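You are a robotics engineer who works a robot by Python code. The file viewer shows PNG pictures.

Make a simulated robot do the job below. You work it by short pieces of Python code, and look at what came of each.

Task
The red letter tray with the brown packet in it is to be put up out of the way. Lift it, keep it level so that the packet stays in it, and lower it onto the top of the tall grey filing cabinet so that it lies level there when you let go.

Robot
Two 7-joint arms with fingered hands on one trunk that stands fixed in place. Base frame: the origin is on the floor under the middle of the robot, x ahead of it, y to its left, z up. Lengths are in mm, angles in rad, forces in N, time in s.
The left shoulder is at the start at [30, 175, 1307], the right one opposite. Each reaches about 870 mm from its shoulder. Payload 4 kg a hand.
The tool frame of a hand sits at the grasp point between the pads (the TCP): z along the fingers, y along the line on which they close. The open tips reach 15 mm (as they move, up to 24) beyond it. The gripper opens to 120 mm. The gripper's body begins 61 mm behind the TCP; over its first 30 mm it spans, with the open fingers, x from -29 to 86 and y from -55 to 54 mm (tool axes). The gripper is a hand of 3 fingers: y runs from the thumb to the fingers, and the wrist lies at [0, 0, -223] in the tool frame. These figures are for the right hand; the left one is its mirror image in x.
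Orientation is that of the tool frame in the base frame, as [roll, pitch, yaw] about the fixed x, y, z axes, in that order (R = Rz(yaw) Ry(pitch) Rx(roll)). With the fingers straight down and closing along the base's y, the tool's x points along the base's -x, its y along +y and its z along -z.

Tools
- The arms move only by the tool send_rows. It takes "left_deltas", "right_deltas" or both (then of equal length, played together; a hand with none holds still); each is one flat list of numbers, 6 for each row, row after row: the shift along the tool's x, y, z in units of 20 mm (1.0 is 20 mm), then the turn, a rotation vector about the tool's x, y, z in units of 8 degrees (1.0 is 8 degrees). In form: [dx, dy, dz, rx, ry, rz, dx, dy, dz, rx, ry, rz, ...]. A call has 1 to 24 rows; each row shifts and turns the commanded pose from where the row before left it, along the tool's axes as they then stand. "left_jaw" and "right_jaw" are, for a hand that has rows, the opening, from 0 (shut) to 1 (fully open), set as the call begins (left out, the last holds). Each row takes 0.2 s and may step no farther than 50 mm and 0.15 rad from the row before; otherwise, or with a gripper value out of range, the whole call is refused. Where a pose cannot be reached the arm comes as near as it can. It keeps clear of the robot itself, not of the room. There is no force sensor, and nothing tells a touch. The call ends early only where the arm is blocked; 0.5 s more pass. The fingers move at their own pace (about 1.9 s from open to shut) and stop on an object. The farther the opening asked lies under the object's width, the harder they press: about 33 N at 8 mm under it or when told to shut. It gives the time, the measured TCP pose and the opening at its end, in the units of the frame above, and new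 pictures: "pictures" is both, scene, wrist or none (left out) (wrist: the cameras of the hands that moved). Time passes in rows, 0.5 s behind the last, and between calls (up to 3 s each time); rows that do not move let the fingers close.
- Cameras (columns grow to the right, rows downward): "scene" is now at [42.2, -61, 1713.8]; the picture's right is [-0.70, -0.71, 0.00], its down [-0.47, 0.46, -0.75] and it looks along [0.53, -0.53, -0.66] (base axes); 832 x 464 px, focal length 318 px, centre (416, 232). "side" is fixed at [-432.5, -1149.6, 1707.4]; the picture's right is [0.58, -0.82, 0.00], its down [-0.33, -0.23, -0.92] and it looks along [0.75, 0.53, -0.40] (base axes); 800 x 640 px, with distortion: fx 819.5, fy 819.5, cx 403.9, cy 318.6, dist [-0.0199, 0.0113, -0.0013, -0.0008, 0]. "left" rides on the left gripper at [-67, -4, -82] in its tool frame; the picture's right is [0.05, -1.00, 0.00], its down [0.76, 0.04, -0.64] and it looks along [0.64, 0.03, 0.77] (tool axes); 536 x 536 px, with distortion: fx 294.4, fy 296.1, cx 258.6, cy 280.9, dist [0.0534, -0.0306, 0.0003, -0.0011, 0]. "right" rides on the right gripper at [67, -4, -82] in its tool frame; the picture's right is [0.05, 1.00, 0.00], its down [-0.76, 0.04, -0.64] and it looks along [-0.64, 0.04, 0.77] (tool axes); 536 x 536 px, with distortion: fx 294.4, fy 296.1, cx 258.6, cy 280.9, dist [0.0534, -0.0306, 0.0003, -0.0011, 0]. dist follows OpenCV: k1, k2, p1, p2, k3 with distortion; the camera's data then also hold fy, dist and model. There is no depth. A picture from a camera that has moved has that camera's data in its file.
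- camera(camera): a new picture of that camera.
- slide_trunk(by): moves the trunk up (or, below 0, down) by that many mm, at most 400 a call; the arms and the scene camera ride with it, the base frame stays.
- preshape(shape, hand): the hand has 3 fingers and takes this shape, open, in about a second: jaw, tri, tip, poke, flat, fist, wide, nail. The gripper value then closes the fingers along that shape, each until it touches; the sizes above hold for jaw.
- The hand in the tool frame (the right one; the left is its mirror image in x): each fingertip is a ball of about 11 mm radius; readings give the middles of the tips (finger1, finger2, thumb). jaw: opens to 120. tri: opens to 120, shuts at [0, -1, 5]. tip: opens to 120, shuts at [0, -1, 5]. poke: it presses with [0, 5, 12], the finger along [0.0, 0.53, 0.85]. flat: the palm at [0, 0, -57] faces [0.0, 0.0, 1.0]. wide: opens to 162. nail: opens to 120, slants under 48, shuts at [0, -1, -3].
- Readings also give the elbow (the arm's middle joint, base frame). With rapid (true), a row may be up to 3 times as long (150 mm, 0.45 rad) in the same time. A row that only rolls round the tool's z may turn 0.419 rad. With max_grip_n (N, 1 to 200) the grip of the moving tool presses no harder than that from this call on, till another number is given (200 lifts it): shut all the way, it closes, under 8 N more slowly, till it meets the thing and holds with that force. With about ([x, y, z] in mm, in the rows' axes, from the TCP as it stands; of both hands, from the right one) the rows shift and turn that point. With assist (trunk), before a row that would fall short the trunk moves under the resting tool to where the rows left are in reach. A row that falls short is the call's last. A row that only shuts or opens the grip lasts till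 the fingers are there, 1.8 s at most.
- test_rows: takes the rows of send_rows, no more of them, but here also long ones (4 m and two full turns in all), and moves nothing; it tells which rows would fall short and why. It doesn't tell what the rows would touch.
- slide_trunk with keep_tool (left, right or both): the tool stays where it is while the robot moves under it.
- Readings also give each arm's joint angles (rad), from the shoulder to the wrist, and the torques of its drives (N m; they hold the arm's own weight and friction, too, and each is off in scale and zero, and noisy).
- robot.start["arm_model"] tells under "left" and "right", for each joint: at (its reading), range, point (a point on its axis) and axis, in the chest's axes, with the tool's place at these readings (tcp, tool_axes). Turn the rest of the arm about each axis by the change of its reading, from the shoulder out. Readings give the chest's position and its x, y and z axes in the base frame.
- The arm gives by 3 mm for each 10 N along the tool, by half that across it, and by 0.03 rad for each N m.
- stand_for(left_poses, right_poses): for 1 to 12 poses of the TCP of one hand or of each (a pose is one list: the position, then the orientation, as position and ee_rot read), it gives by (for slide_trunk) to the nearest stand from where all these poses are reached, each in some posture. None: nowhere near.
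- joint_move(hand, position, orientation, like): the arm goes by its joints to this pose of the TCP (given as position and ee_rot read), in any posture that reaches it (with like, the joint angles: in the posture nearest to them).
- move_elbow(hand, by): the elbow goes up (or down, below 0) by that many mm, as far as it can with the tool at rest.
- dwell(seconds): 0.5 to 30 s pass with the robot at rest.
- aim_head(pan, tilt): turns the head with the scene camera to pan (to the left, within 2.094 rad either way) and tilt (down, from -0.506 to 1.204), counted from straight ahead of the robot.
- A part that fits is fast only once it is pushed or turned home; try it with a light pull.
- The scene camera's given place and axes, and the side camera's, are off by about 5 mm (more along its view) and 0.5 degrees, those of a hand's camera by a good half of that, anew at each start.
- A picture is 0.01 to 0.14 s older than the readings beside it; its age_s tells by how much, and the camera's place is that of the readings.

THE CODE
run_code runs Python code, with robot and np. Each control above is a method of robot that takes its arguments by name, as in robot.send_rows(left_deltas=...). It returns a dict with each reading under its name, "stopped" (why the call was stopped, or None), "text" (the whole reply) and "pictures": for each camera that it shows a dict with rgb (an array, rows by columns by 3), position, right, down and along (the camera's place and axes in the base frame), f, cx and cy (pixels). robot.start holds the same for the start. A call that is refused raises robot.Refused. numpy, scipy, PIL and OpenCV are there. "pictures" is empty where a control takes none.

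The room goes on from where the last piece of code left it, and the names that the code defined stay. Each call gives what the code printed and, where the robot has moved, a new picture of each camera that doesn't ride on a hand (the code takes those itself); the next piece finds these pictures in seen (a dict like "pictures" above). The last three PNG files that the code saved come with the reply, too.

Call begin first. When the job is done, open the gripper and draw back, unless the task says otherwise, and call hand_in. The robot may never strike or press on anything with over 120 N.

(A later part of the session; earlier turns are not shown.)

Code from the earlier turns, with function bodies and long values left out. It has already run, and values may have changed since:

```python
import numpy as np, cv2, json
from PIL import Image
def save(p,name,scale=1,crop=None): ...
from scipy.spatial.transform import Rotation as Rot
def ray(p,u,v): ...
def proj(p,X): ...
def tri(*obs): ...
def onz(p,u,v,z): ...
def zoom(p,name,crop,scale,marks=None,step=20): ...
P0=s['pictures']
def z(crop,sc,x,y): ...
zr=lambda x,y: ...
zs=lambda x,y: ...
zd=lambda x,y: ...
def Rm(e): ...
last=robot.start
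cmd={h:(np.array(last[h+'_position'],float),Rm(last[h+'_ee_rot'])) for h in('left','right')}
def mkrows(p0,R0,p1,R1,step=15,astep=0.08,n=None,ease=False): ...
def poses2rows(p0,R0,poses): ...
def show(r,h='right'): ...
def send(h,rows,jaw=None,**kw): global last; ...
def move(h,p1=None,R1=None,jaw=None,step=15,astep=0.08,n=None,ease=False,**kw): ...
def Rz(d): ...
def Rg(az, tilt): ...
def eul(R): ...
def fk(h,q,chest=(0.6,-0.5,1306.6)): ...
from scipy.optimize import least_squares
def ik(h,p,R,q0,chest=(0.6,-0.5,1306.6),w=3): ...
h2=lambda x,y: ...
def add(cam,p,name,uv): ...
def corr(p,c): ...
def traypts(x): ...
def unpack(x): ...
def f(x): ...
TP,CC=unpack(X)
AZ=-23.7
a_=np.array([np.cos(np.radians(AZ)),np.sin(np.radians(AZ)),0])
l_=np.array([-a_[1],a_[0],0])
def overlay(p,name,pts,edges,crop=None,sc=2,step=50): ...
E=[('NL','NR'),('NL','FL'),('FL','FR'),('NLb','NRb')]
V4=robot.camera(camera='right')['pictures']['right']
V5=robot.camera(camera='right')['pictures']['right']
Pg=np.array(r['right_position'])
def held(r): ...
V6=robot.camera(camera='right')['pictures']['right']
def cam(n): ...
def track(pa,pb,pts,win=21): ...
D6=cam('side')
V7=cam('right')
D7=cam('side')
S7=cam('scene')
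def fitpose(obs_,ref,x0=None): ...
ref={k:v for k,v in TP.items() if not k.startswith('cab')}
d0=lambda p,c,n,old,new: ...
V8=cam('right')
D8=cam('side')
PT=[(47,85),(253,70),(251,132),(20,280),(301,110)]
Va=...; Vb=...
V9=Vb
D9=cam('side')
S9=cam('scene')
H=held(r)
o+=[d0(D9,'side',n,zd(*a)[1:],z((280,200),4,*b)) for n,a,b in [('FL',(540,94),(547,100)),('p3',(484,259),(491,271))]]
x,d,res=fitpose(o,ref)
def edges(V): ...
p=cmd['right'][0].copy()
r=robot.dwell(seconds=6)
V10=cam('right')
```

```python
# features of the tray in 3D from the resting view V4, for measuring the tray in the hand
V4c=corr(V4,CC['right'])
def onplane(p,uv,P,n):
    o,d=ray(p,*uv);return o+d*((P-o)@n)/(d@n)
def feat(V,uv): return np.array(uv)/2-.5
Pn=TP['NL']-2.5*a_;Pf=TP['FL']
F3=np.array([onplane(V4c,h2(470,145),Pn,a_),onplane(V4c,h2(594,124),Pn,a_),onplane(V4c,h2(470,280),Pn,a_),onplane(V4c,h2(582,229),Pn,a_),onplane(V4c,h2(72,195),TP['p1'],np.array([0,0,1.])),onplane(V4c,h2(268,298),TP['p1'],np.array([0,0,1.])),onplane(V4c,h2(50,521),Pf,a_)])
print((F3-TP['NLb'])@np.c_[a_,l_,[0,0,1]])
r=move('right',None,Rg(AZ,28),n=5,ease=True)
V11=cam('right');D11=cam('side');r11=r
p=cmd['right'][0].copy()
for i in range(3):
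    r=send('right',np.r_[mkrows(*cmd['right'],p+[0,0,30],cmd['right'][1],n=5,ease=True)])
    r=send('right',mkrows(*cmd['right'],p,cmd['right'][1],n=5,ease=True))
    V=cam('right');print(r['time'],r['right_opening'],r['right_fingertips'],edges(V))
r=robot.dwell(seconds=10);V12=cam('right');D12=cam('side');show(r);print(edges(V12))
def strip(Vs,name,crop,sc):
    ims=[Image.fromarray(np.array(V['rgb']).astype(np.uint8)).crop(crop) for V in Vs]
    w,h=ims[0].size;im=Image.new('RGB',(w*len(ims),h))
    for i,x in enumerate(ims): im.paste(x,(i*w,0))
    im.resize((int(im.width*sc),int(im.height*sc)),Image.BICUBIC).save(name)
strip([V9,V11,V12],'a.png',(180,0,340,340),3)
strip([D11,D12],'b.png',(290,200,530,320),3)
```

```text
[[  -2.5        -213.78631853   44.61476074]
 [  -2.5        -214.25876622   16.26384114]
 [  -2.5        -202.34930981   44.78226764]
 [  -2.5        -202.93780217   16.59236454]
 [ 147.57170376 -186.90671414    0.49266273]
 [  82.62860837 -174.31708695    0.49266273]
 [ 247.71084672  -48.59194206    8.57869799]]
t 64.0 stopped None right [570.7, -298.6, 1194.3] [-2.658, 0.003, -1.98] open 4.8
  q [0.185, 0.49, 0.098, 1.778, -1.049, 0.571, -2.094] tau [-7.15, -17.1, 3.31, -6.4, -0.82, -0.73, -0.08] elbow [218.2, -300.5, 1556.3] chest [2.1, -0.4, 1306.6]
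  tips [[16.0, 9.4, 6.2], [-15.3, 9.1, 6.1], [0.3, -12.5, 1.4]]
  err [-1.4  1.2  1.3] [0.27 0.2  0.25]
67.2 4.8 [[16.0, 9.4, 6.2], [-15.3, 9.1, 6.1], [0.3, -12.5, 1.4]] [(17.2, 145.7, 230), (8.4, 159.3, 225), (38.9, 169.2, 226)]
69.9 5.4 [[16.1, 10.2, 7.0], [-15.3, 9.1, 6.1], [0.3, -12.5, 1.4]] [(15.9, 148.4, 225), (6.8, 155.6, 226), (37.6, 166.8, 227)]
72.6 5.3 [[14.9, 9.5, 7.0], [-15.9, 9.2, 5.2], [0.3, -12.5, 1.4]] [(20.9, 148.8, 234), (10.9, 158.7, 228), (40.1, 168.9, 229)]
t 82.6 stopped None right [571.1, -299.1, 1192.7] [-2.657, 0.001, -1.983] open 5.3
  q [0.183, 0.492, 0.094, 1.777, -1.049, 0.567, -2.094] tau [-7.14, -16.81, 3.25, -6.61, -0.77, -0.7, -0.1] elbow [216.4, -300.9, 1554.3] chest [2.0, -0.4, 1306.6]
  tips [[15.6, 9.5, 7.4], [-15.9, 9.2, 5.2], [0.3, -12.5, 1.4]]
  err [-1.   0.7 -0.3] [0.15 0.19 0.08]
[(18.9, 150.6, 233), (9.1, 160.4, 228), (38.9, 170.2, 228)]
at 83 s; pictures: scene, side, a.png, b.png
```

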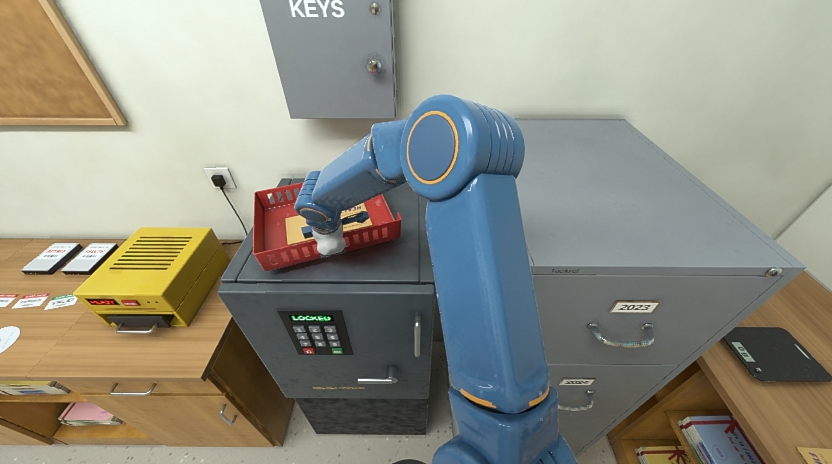

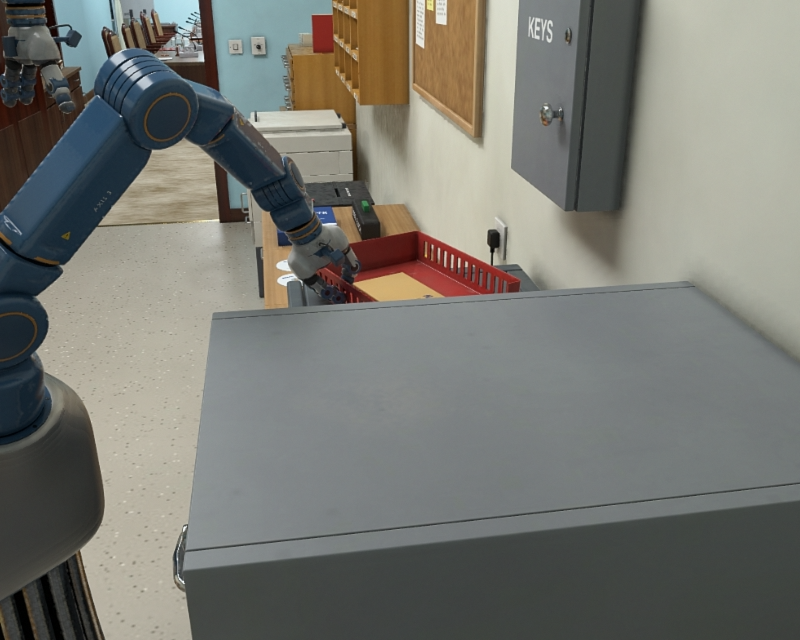

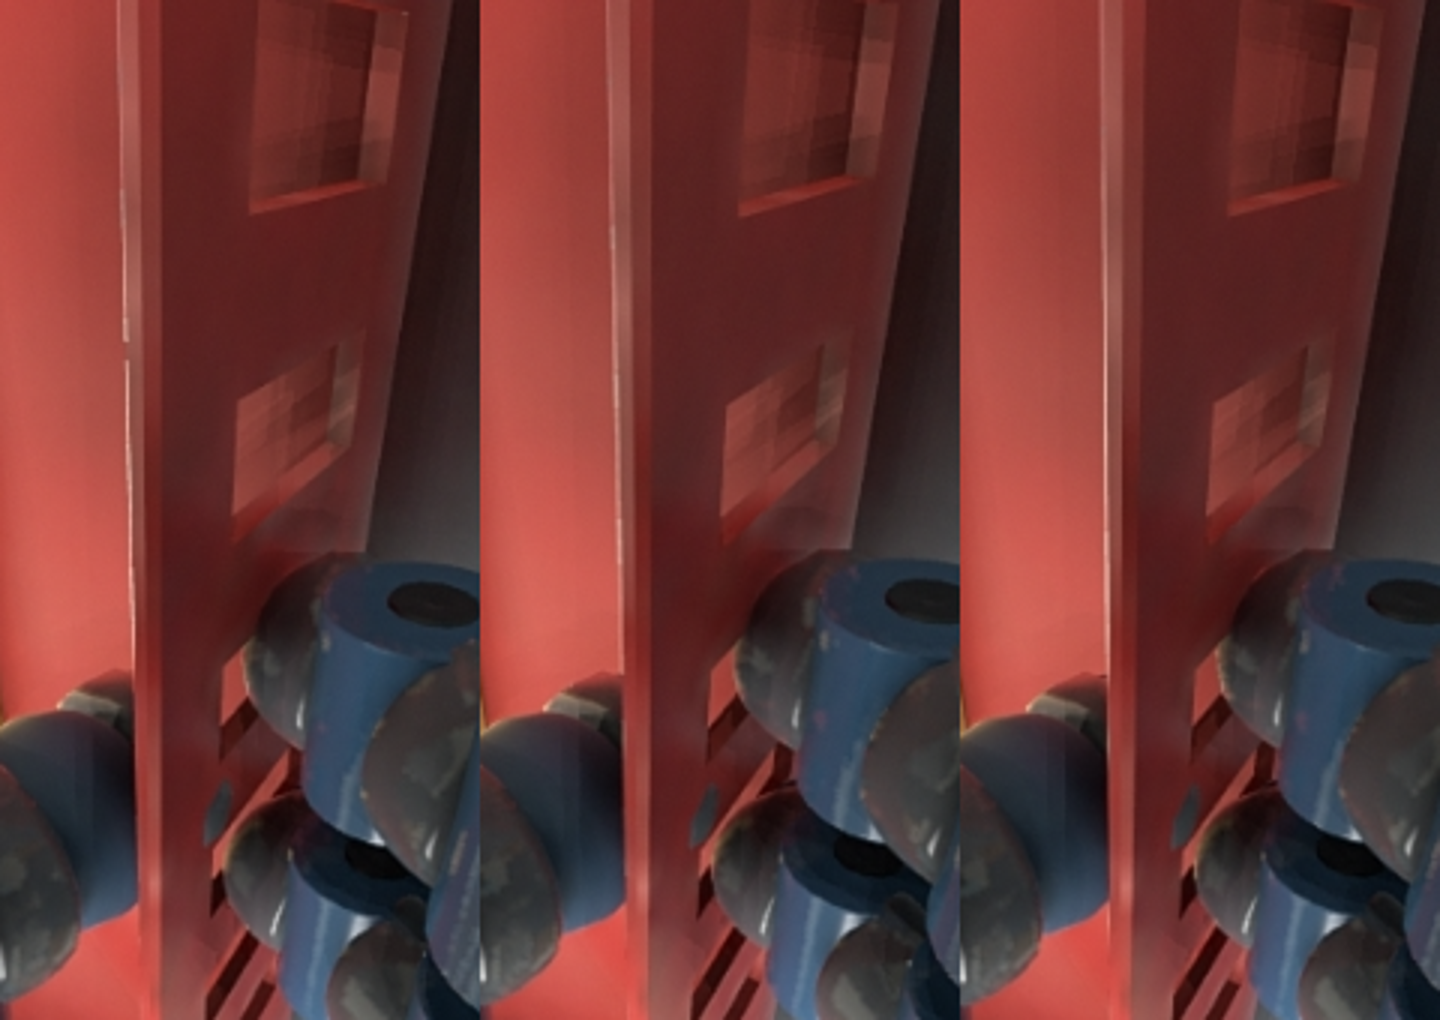

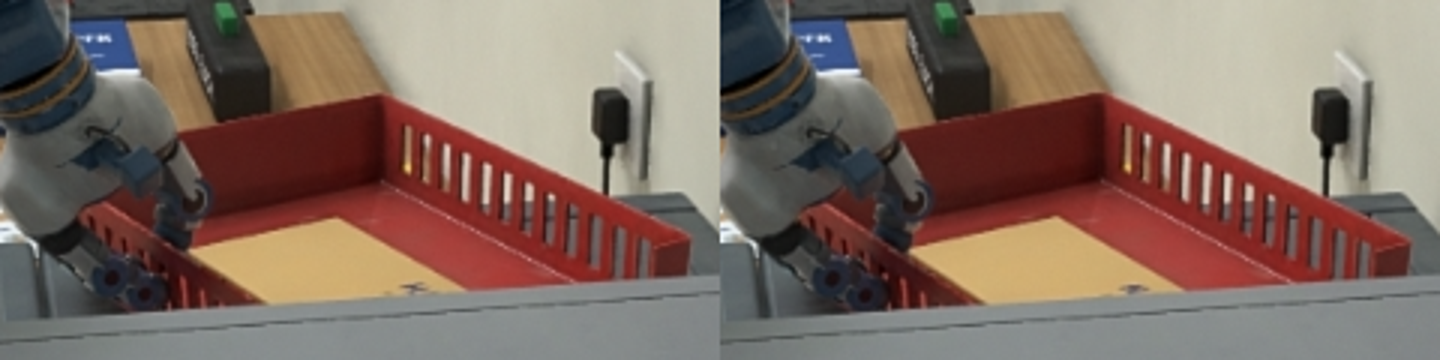

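```python
A_=np.array([1,1,0])/2**.5;B_=np.array([1,-1,0])/2**.5
TILT=28
def ab(a,b,z_): return a*A_+b*B_+np.array([0,0,z_])
def path(p0,az0,p1,az1,n):
    ts=(1-np.cos(np.pi*np.arange(1,n+1)/n))/2
    return [(p0+(p1-p0)*t,Rg(az0+(az1-az0)*t,TILT)) for t in ts],[az0+(az1-az0)*t for t in ts]
def corners(p,az):
    a=np.array([np.cos(np.radians(az)),np.sin(np.radians(az)),0]);l=np.array([-a[1],a[0],0])
    return np.array([p+a*i+l*j+[0,0,-43] for i in (0,250) for j in (162,-178)])
W0=cmd['right'][0].copy();W1=np.array([520,-300,1415.]);W2=ab(-296,690,1415);W3=ab(-296,690,1360)
s1,az1=path(W0,AZ,W1,-45,22);s2,az2=path(W1,-45,W2,-135,44)
q=last['right_joint angles']
for (p,R),az in list(zip(s1+s2,az1+az2))[3::4]:
    q,e=ik('right',p,R,q);c=corners(p,az)
    print(p.round(),round(az),q.round(2),round(e,1),'a',(c@A_).min().round(),(c@A_).max().round(),'b',(c@B_).min().round(),(c@B_).max().round(),'z',c[0,2].round())
rows=poses2rows(*cmd['right'],(s1+s2)[3::4]+[(W2,Rg(-135,TILT)),(W3,Rg(-135,TILT))])
t=robot.test_rows(right_deltas=[float(x) for x in rows.ravel()]); print(t['text'])
if 'every row' in t['text']:
    r=send('right',poses2rows(*cmd['right'],s1));show(r)
    V13=cam('right');D13=cam('side');print(edges(V13))
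    strip([V12,V13],'a.png',(0,0,400,440),2)
```

```text
[ 568. -300. 1211.] -25 [ 0.17  0.46  0.1   1.77 -1.02  0.61 -2.09] 0.0 a 22.0 426.0 b 559.0 909.0 z 1168.0
[ 557. -300. 1258.] -30 [ 0.14  0.38  0.13  1.75 -0.95  0.74 -2.09] 0.0 a 10.0 403.0 b 564.0 893.0 z 1215.0
[ 542. -300. 1320.] -36 [ 0.1   0.3   0.15  1.68 -0.88  0.92 -2.08] 0.0 a -4.0 371.0 b 570.0 871.0 z 1277.0
[ 529. -300. 1377.] -41 [ 0.05  0.25  0.17  1.59 -0.83  1.11 -2.06] 0.0 a -16.0 340.0 b 576.0 847.0 z 1334.0
[ 521. -300. 1411.] -45 [ 0.02  0.23  0.18  1.51 -0.82  1.22 -2.05] 0.0 a -22.0 320.0 b 579.0 832.0 z 1368.0
[ 519. -302. 1415.] -45 [ 0.02  0.23  0.18  1.5  -0.82  1.24 -2.04] 0.0 a -27.0 315.0 b 579.0 832.0 z 1372.0
[ 509. -318. 1415.] -49 [ 0.03  0.21  0.17  1.51 -0.82  1.25 -2.01] 0.0 a -60.0 297.0 b 572.0 846.0 z 1372.0
[ 491. -349. 1415.] -56 [ 0.06  0.18  0.13  1.53 -0.83  1.27 -1.95] 0.0 a -122.0 259.0 b 559.0 870.0 z 1372.0
[ 465. -391. 1415.] -66 [ 0.1   0.14  0.09  1.54 -0.83  1.29 -1.88] 0.0 a -203.0 203.0 b 542.0 896.0 z 1372.0
[ 433. -443. 1415.] -77 [ 0.16  0.12  0.03  1.52 -0.83  1.33 -1.81] 0.0 a -291.0 130.0 b 524.0 917.0 z 1372.0
[ 399. -499. 1415.] -90 [ 0.23  0.12 -0.04  1.45 -0.82  1.37 -1.75] 0.0 a -373.0 44.0 b 509.0 926.0 z 1372.0
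[ 365. -555. 1415.] -103 [ 0.31  0.15 -0.12  1.35 -0.79  1.41 -1.72] 0.0 a -440.0 -47.0 b 500.0 921.0 z 1372.0
[ 334. -606. 1415.] -114 [ 0.41  0.22 -0.18  1.19 -0.74  1.46 -1.71] 0.0 a -489.0 -135.0 b 498.0 905.0 z 1372.0
[ 308. -649. 1415.] -124 [ 0.51  0.32 -0.22  1.   -0.68  1.52 -1.72] 0.0 a -520.0 -210.0 b 502.0 883.0 z 1372.0
[ 290. -679. 1415.] -131 [ 0.6   0.41 -0.25  0.81 -0.62  1.6  -1.74] 0.0 a -538.0 -264.0 b 507.0 864.0 z 1372.0
[ 280. -695. 1415.] -135 [ 0.66  0.49 -0.25  0.66 -0.59  1.66 -1.76] 0.0 a -545.0 -292.0 b 511.0 853.0 z 1372.0
every row is in reach
right fingertips at the last pose, as now bent (base frame): [[270.0, -683.0, 1348.0], [292.0, -705.0, 1350.0], [268.0, -707.0, 1363.0]]
t 87.3 stopped None right [517.7, -299.6, 1415.2] [-2.655, 0.005, -2.351] open 5.3
  q [0.007, 0.223, 0.175, 1.506, -0.813, 1.227, -2.056] tau [-5.88, -13.14, 3.16, -7.32, -1.25, -0.58, -0.14] elbow [141.0, -279.1, 1605.0] chest [1.8, -0.4, 1306.6]
  tips [[15.6, 9.5, 7.4], [-14.5, 9.8, 5.5], [0.3, -12.5, 1.4]]
  err [-2.3  0.4  0.2] [ 0.29 -0.12  0.3 ]
[(19.6, 151.4, 233), (10.1, 161.4, 233), (40.0, 171.3, 233)]
at 87 s; pictures: scene, side, a.png
```

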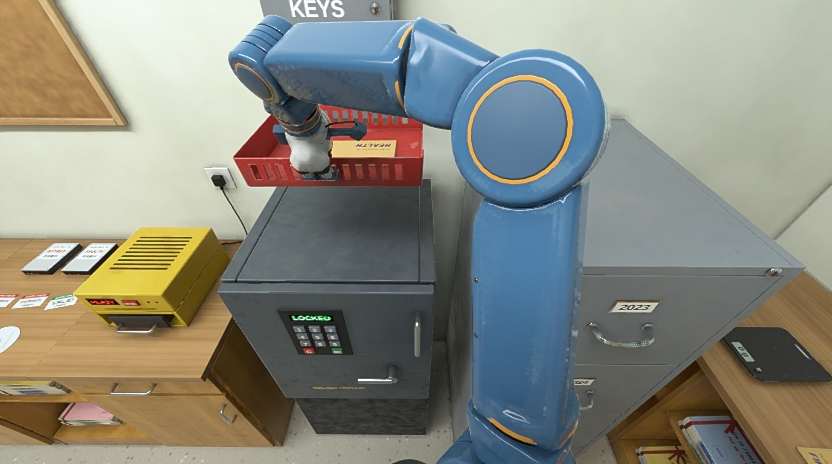

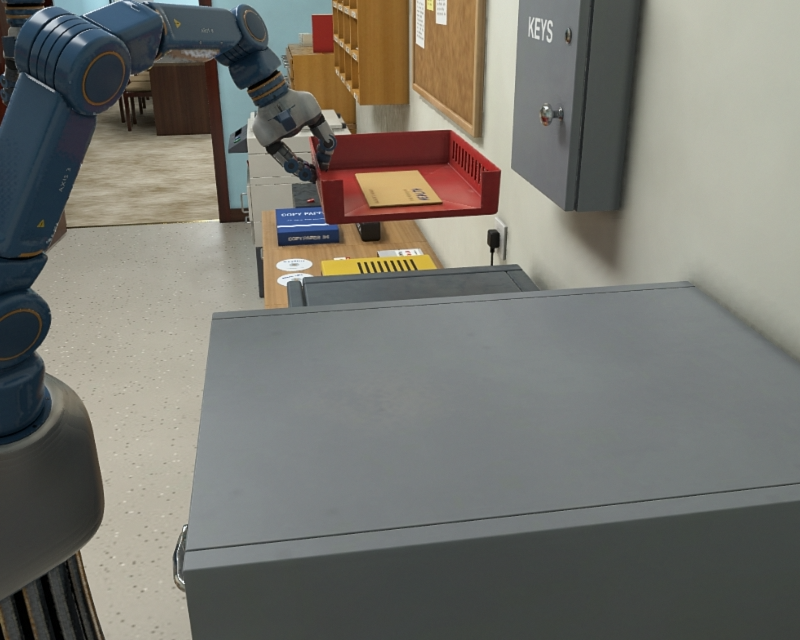

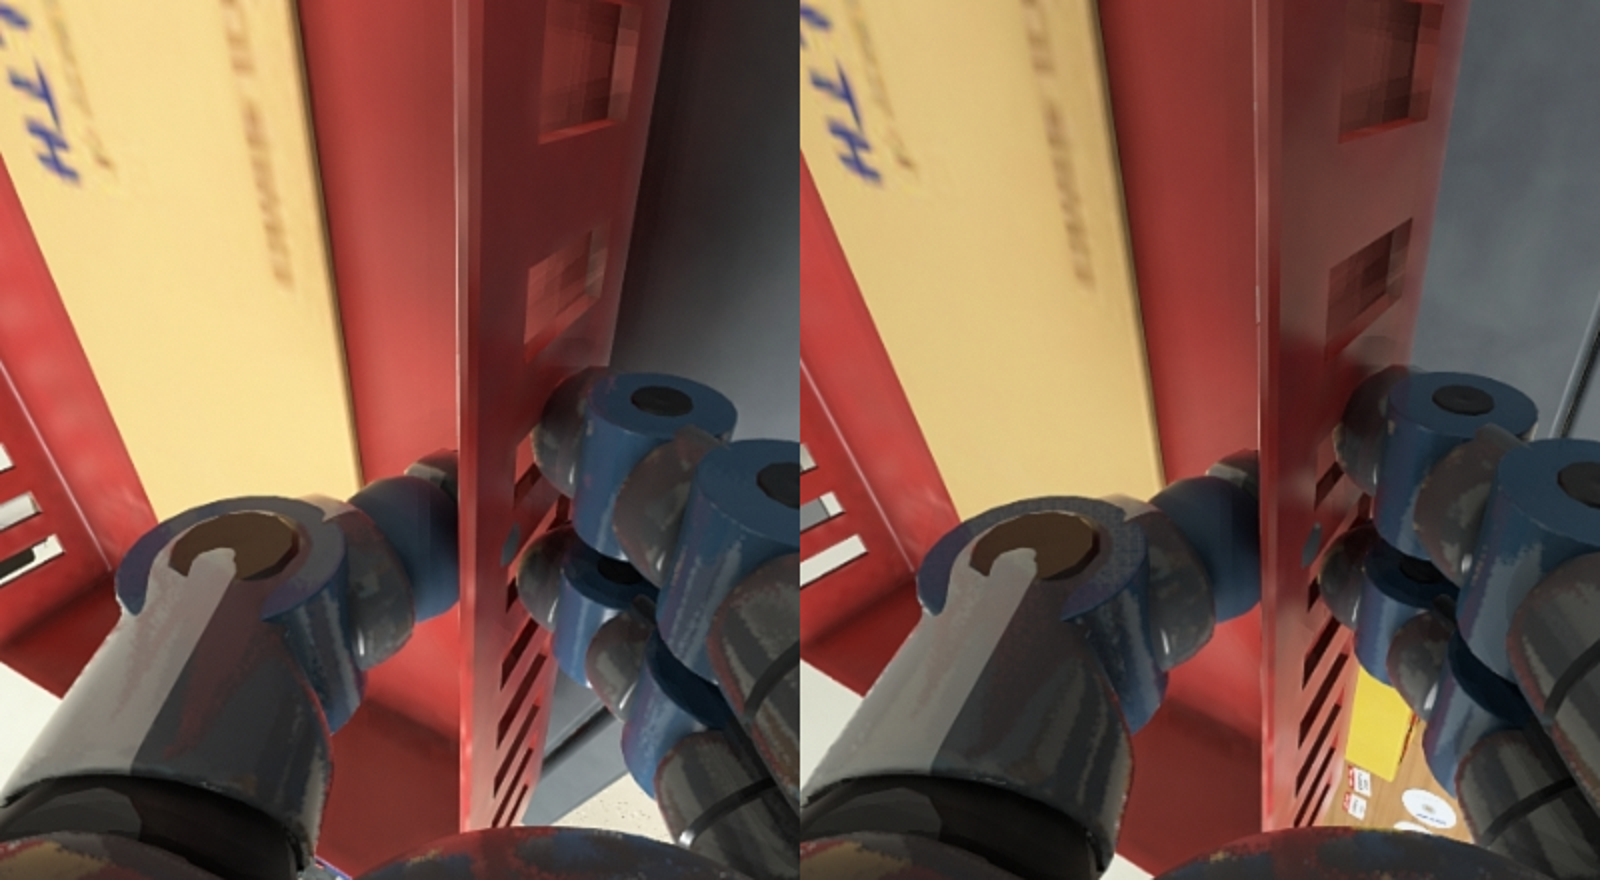

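```python
Wm=ab(-80,600,1415);W2=ab(-296,680,1415)
s2,az2=path(W1,-45,Wm,-90,24);s3,az3=path(Wm,-90,W2,-135,24)
for (p,R),az in list(zip(s2+s3,az2+az3))[3::4]:
    c=corners(p,az);print(round(az),np.c_[c@A_,c@B_].round().tolist())
rows=poses2rows(*cmd['right'],(s2+s3)[3::4]+[(ab(-296,680,1355),Rg(-135,TILT))])
t=robot.test_rows(right_deltas=[float(x) for x in rows.ravel()]); print(t['text'])
if 'every row' in t['text']:
    r=send('right',poses2rows(*cmd['right'],s2));show(r);V=cam('right');e=edges(V);print(e)
    if not r['stopped'] and abs(e[2][0]-40)<12:
        r=send('right',poses2rows(*cmd['right'],s3));show(r)
    V14=cam('right');D14=cam('side');S14=cam('scene');print(edges(V14))
    strip([V13,V14],'a.png',(0,0,400,440),2)
    zoom(D14,'sd.png',(250,150,700,480),3)
```

```text
-48 [[302.0, 590.0], [-38.0, 572.0], [288.0, 839.0], [-51.0, 821.0]]
-56 [[256.0, 616.0], [-78.0, 550.0], [207.0, 862.0], [-127.0, 795.0]]
-68 [[187.0, 652.0], [-127.0, 522.0], [92.0, 883.0], [-222.0, 753.0]]
-79 [[114.0, 685.0], [-169.0, 496.0], [-25.0, 893.0], [-308.0, 704.0]]
-87 [[56.0, 707.0], [-197.0, 480.0], [-111.0, 893.0], [-364.0, 665.0]]
-90 [[35.0, 715.0], [-206.0, 474.0], [-142.0, 891.0], [-383.0, 651.0]]
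-93 [[14.0, 726.0], [-214.0, 473.0], [-172.0, 893.0], [-399.0, 640.0]]
-101 [[-44.0, 755.0], [-233.0, 472.0], [-252.0, 894.0], [-441.0, 611.0]]
-112 [[-126.0, 790.0], [-256.0, 476.0], [-357.0, 885.0], [-487.0, 571.0]]
-124 [[-210.0, 819.0], [-277.0, 485.0], [-456.0, 868.0], [-522.0, 534.0]]
-132 [[-273.0, 836.0], [-291.0, 497.0], [-523.0, 850.0], [-541.0, 510.0]]
-135 [[-296.0, 842.0], [-296.0, 502.0], [-546.0, 842.0], [-546.0, 502.0]]
every row is in reach
right fingertips at the last pose, as now bent (base frame): [[263.0, -675.0, 1343.0], [285.0, -697.0, 1344.0], [262.0, -700.0, 1359.0]]
t 92.5 stopped None right [366.4, -481.9, 1413.6] [-2.657, -0.005, -3.134] open 5.0
  q [0.199, 0.005, -0.051, 1.609, -0.827, 1.356, -1.714] tau [-4.04, -11.03, 2.74, -6.68, -1.48, -0.29, -0.15] elbow [66.9, -300.8, 1614.7] chest [1.6, -0.5, 1306.6]
  tips [[15.5, 10.5, 7.0], [-16.5, 10.3, 6.2], [0.0, -11.8, 1.4]]
  err [-1.3 -1.1 -1.4] [0.23 0.29 0.43]
[(19.6, 152.5, 231), (9.6, 158.6, 231), (39.2, 171.5, 231)]
t 98.0 stopped None right [270.3, -692.7, 1412.6] [-2.651, -0.002, 2.359] open 5.0
  q [0.628, 0.442, -0.312, 0.752, -0.571, 1.616, -1.745] tau [-4.88, -18.11, -1.02, -6.65, -1.61, -0.29, -0.04] elbow [164.4, -374.6, 1533.9] chest [1.7, -0.8, 1306.6]
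  tips [[15.5, 10.5, 7.0], [-16.5, 10.3, 6.2], [0.0, -11.8, 1.4]]
  err [-1.2 -2.6 -2.4] [0.   0.16 0.16]
[(18.1, 147.7, 230), (8.4, 160.8, 242), (38.4, 170.5, 231)]
at 98 s; pictures: scene, side, a.png, sd.png
```

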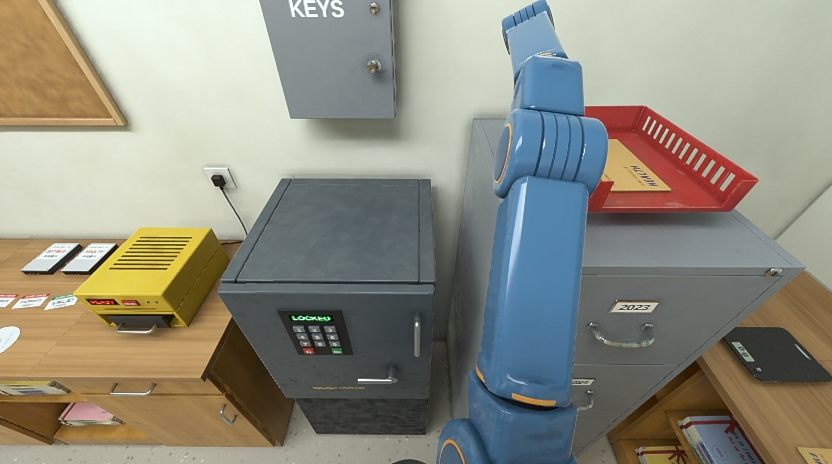

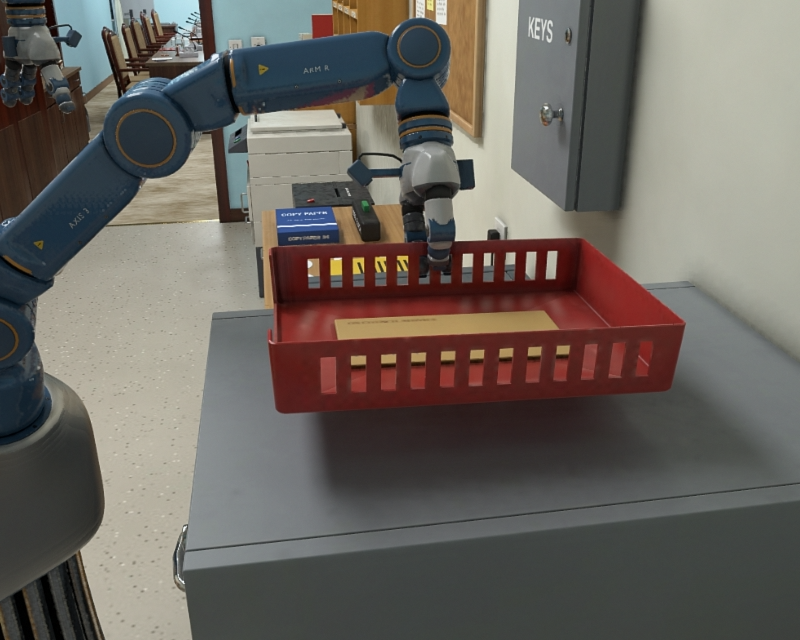

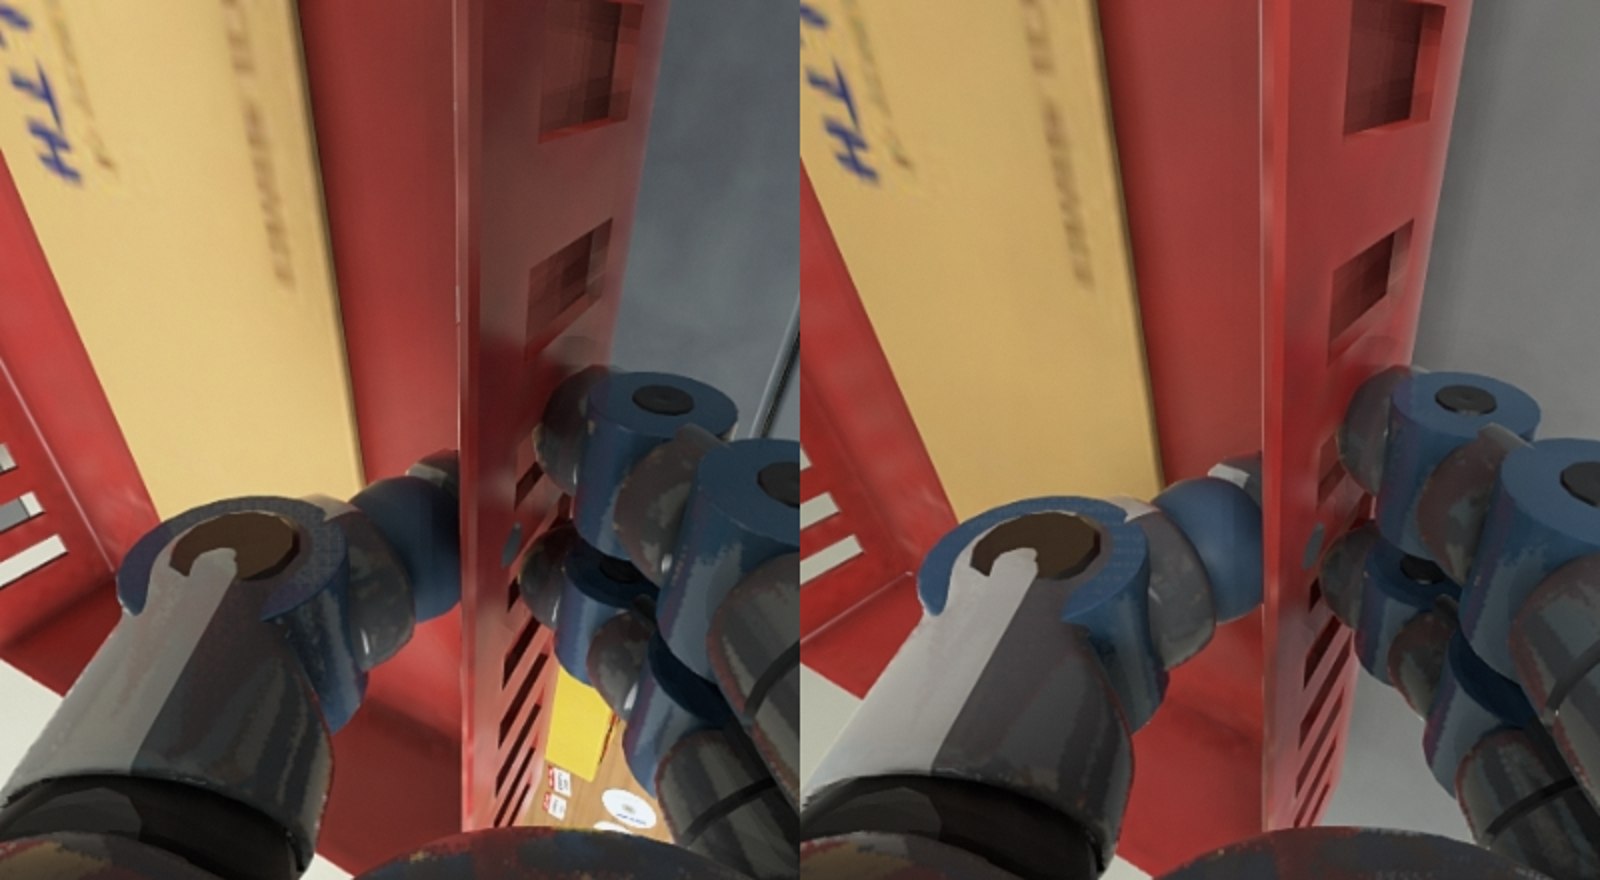

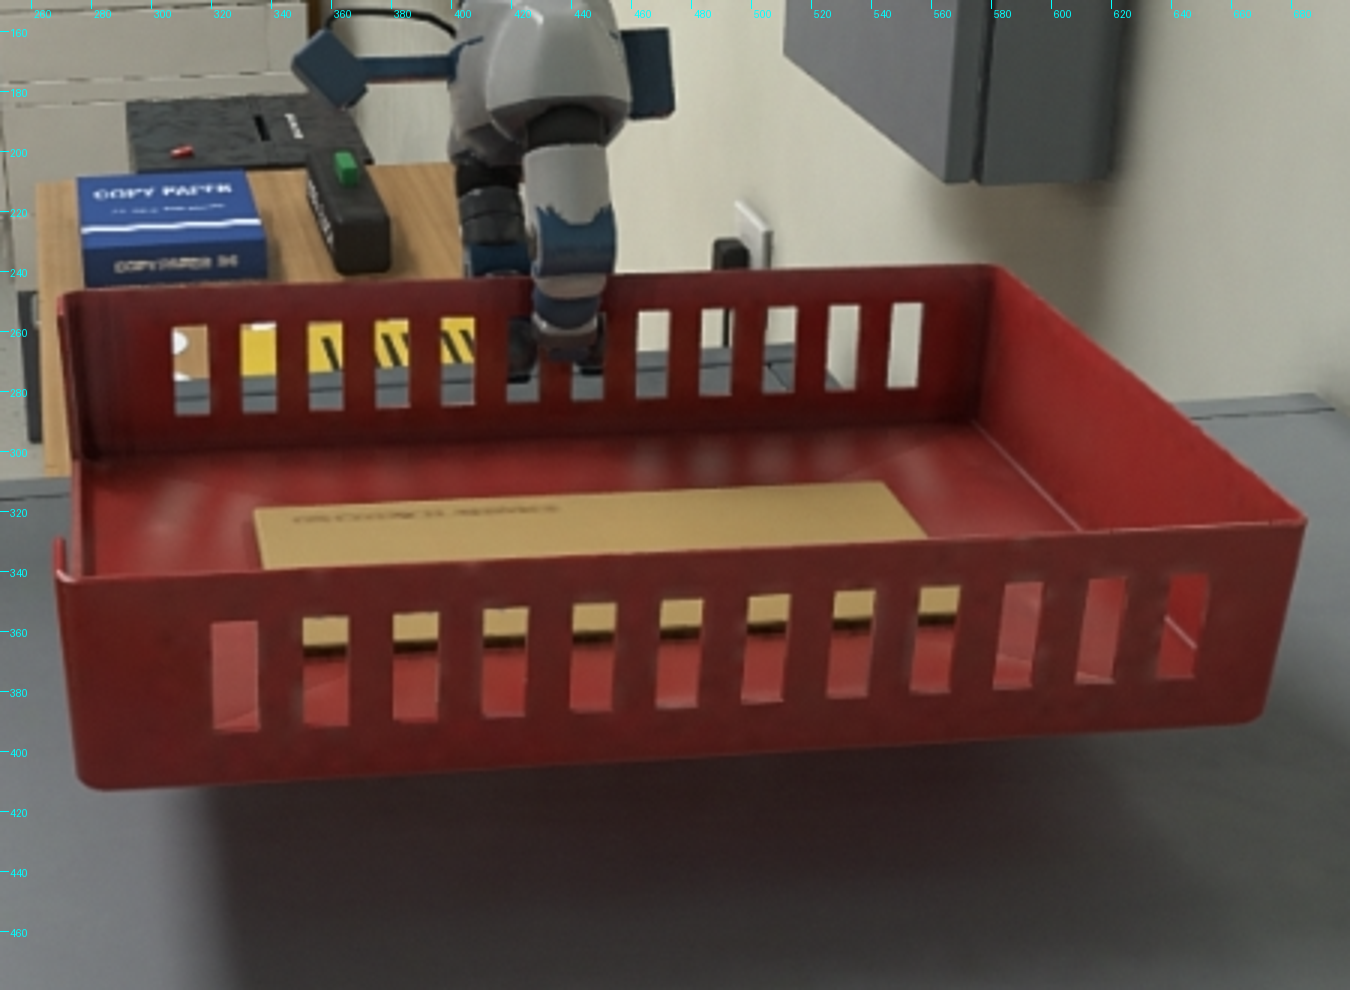

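```python
zoom(S14,'s.png',(570,90,790,230),6)
def fit2(obs_,x0):
    def pts(x):
        R=Rot.from_euler('xyz',x[3:6],degrees=True).as_matrix();L,W,H=x[6:9];d={}
        for n,i,j in[('NL',-1,1),('NR',-1,-1),('FL',1,1),('FR',1,-1)]:
            d[n+'b']=x[:3]+R@[i*W/2,j*L/2,0];d[n]=x[:3]+R@[i*W/2,j*L/2,H]
        return d
    def f(x):
        d=pts(x);return np.r_[np.concatenate([proj(p,d[n])[0]-uv for p,n,uv in obs_]),(x[6:9]-[337,248,59])/2]
    s_=least_squares(f,x0);return s_.x,pts(s_.x),s_.fun
Dc=corr(D14,CC['side']);Sc=corr(S14,CC['scene'])
zz=lambda x,y:np.array(z((250,150),3,x,y))
o=[(Dc,n,zz(*uv)) for n,uv in dict(NR=(60,292),NL=(998,264),FL=(1306,520),FR=(54,582),FRb=(78,792),FLb=(1262,721)).items()]
o+=[(Sc,n,np.array(uv)) for n,uv in dict(FR=(758,180),FL=(645,105.5),FRb=(731,211)).items()]
x,d,res=fit2(o,np.r_[ab(-420,675,1370),0,0,-135,337,248,59]);print(x.round(1),res.round(1))
for k in d: print(k,round(d[k]@A_),round(d[k]@B_),round(d[k][2],1))
print([ (onz(Dc,*uv,1317)@np.c_[A_,B_]).round() for uv in [(212,313),(692,282),(184,569),(799,503)]])
```

```text
[ 172.6 -773.7 1370.4   -0.9   -0.8 -136.2  338.   246.1   61.7] [ 1.3 -0.3 -0.9 -0.4 -1.8  0.3  2.5 -0.8 -1.7 -0.3  2.4 -0.4 -0.1  1.8 -0.2  0.4  1.7  2.5  0.5 -1.   1.4]
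NLb -306 841 1365.8
NL -305 842 1427.5
NRb -298 503 1371.4
NR -297 504 1433.1
FLb -552 835 1369.4
FL -551 836 1431.1
FRb -544 498 1375.0
FR -544 499 1436.7
[array([-188.,  428.]), array([-188., 1051.]), array([-650.,  429.]), array([-654.,  899.])]
at 98 s; pictures: s.png
```

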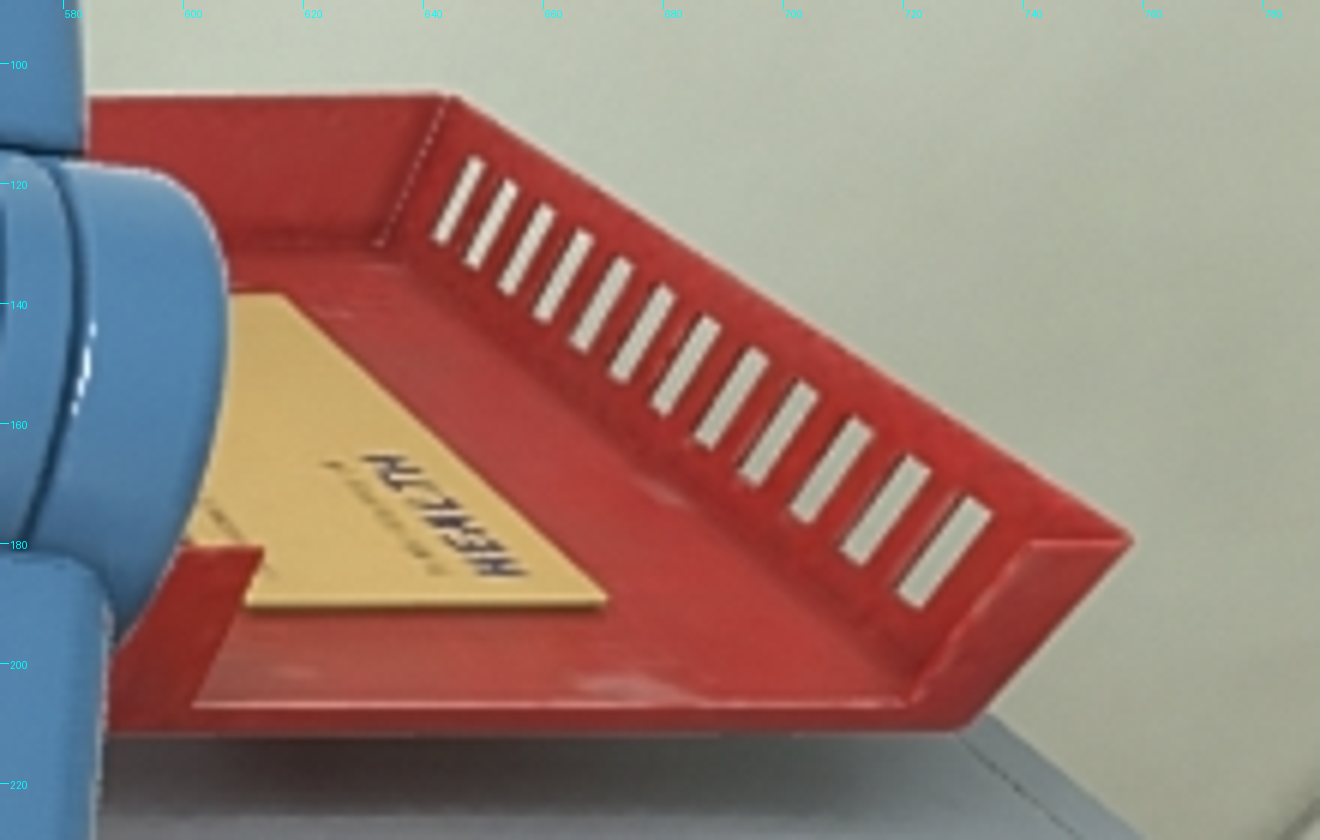

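```python
Rt=Rot.from_euler('xyz',x[3:6],degrees=True).as_matrix();Rw=Rz(-135.3)
Rn=Rw@Rt.T@cmd['right'][1]
p=cmd['right'][0].copy()
r=move('right',p+[0,0,-38],Rn,n=12,ease=True)
Da=cam('side')
PTS=[(321,395),(650,380),(308,295),(556,285)]
log=[]
zoom(Da,'sd.png',(250,190,700,500),3)
def corner_pts(D_):
    g=cv2.cvtColor(np.array(D_['rgb']).astype(np.uint8),cv2.COLOR_RGB2GRAY);return g
print(r['right_position'])
```

```text
t 100.6 stopped None right [271.0, -692.2, 1374.5] [-2.668, 0.013, 2.375] open 5.0
  q [0.625, 0.389, -0.311, 0.96, -0.569, 1.461, -1.672] tau [-4.51, -17.66, -0.58, -7.12, -1.49, -0.22, -0.11] elbow [152.1, -366.9, 1551.7] chest [1.4, -0.6, 1306.6]
  tips [[15.5, 10.5, 7.0], [-16.5, 10.3, 6.2], [0.0, -11.8, 1.4]]
  err [-0.5 -2.1 -2.5] [0.19 0.13 0.15]
[271.0, -692.2, 1374.5]
at 101 s; pictures: scene, side, sd.png
```

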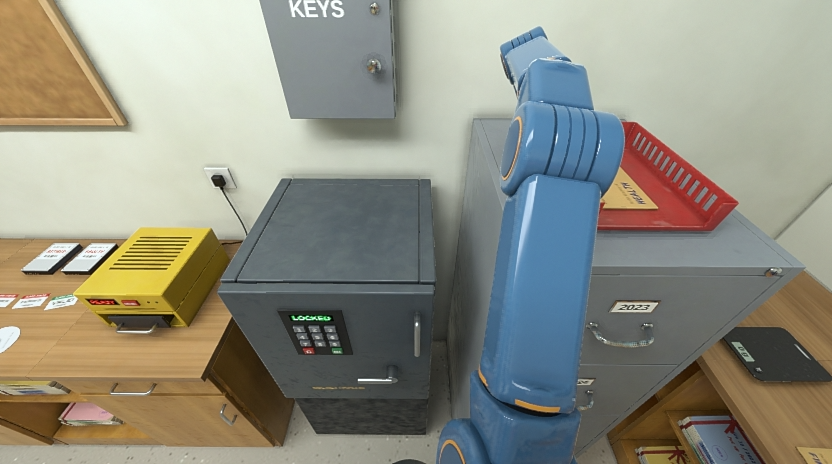

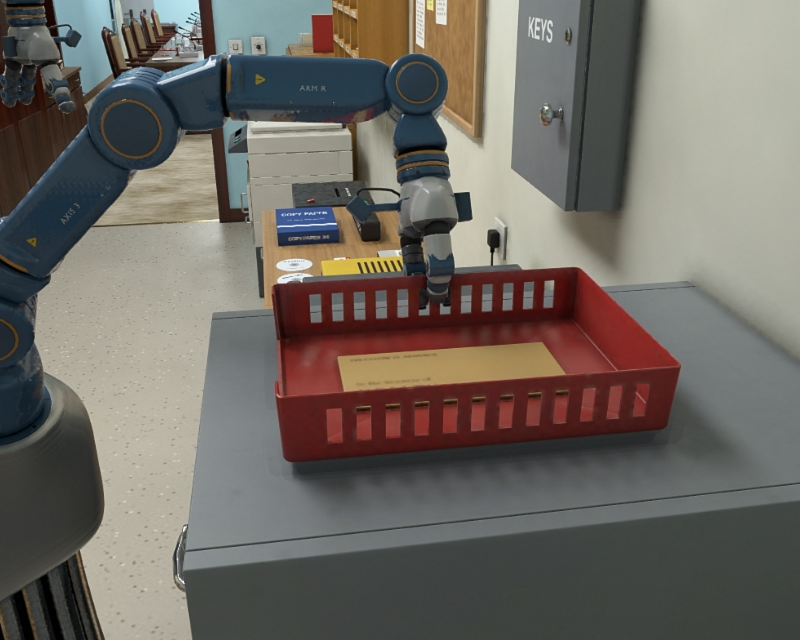

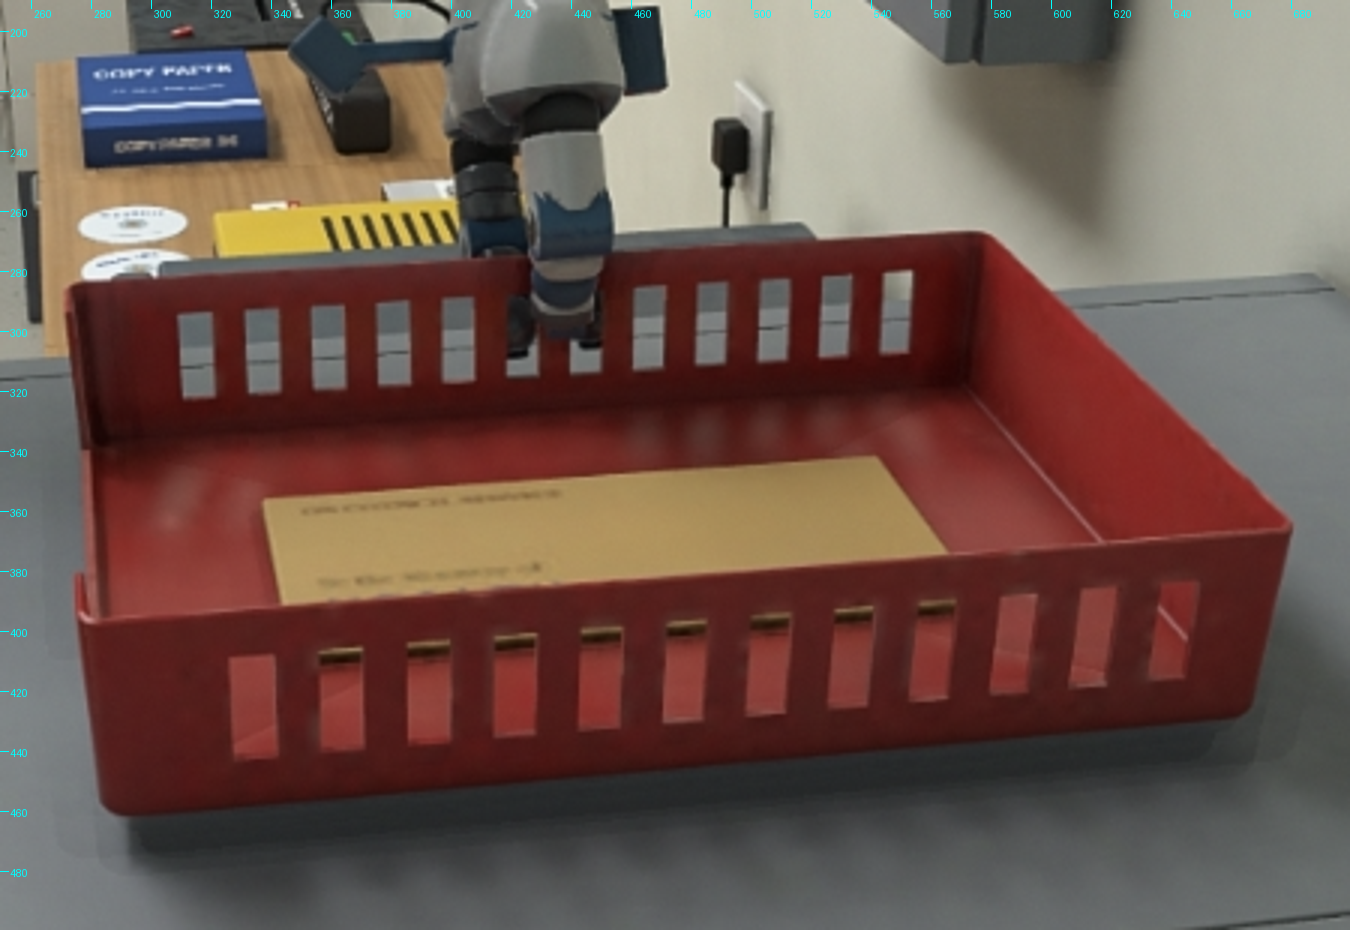

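```python
PTS=np.array([z((250,190),3,*uv) for uv in [(95,620),(1285,528),(266,500),(877,458),(645,370)]])
Dp=Da;cur=PTS.copy();zprev=r['right_position'][2]
for i in range(5):
    p=cmd['right'][0]
    r=send('right',mkrows(*cmd['right'],p+[0,0,-3],cmd['right'][1],n=2))
    Dn=cam('side');dl=track(Dp,Dn,cur,15);cur=cur+dl;Dp=Dn
    print(round(cmd['right'][0][2],1),r['right_position'],r['right_ee_rot'],dl[:,1],r['right_joint torques'],r['stopped'])
    if dl[2:,1].mean()<0.7 and i>1: break
zoom(Dn,'sd.png',(250,190,700,500),3)
```

```text
1374.0 [271.1, -692.4, 1373.0] [-2.668, 0.013, 2.375] [1.95 1.28 2.47 2.08 2.23] [-4.03, -16.8, -0.52, -7.56, -1.39, -0.25, -0.14] None
1371.0 [271.6, -692.4, 1368.7] [-2.668, 0.015, 2.375] [3.74 3.27 2.66 2.44 2.32] [-4.37, -16.92, -0.5, -7.42, -1.45, -0.1, -0.13] None
1368.0 [270.7, -690.7, 1367.1] [-2.668, 0.013, 2.375] [5.53 3.16 3.32 2.28 2.05] [-5.03, -16.93, -0.3, -7.07, -1.46, -0.12, -0.05] None
1365.0 [270.7, -690.0, 1365.7] [-2.666, 0.015, 2.375] [-0.65 -0.78 -0.26 -0.39 -0.18] [-4.62, -14.39, -0.11, -4.88, -0.81, -0.11, -0.07] None
at 103 s; pictures: scene, side, sd.png
```

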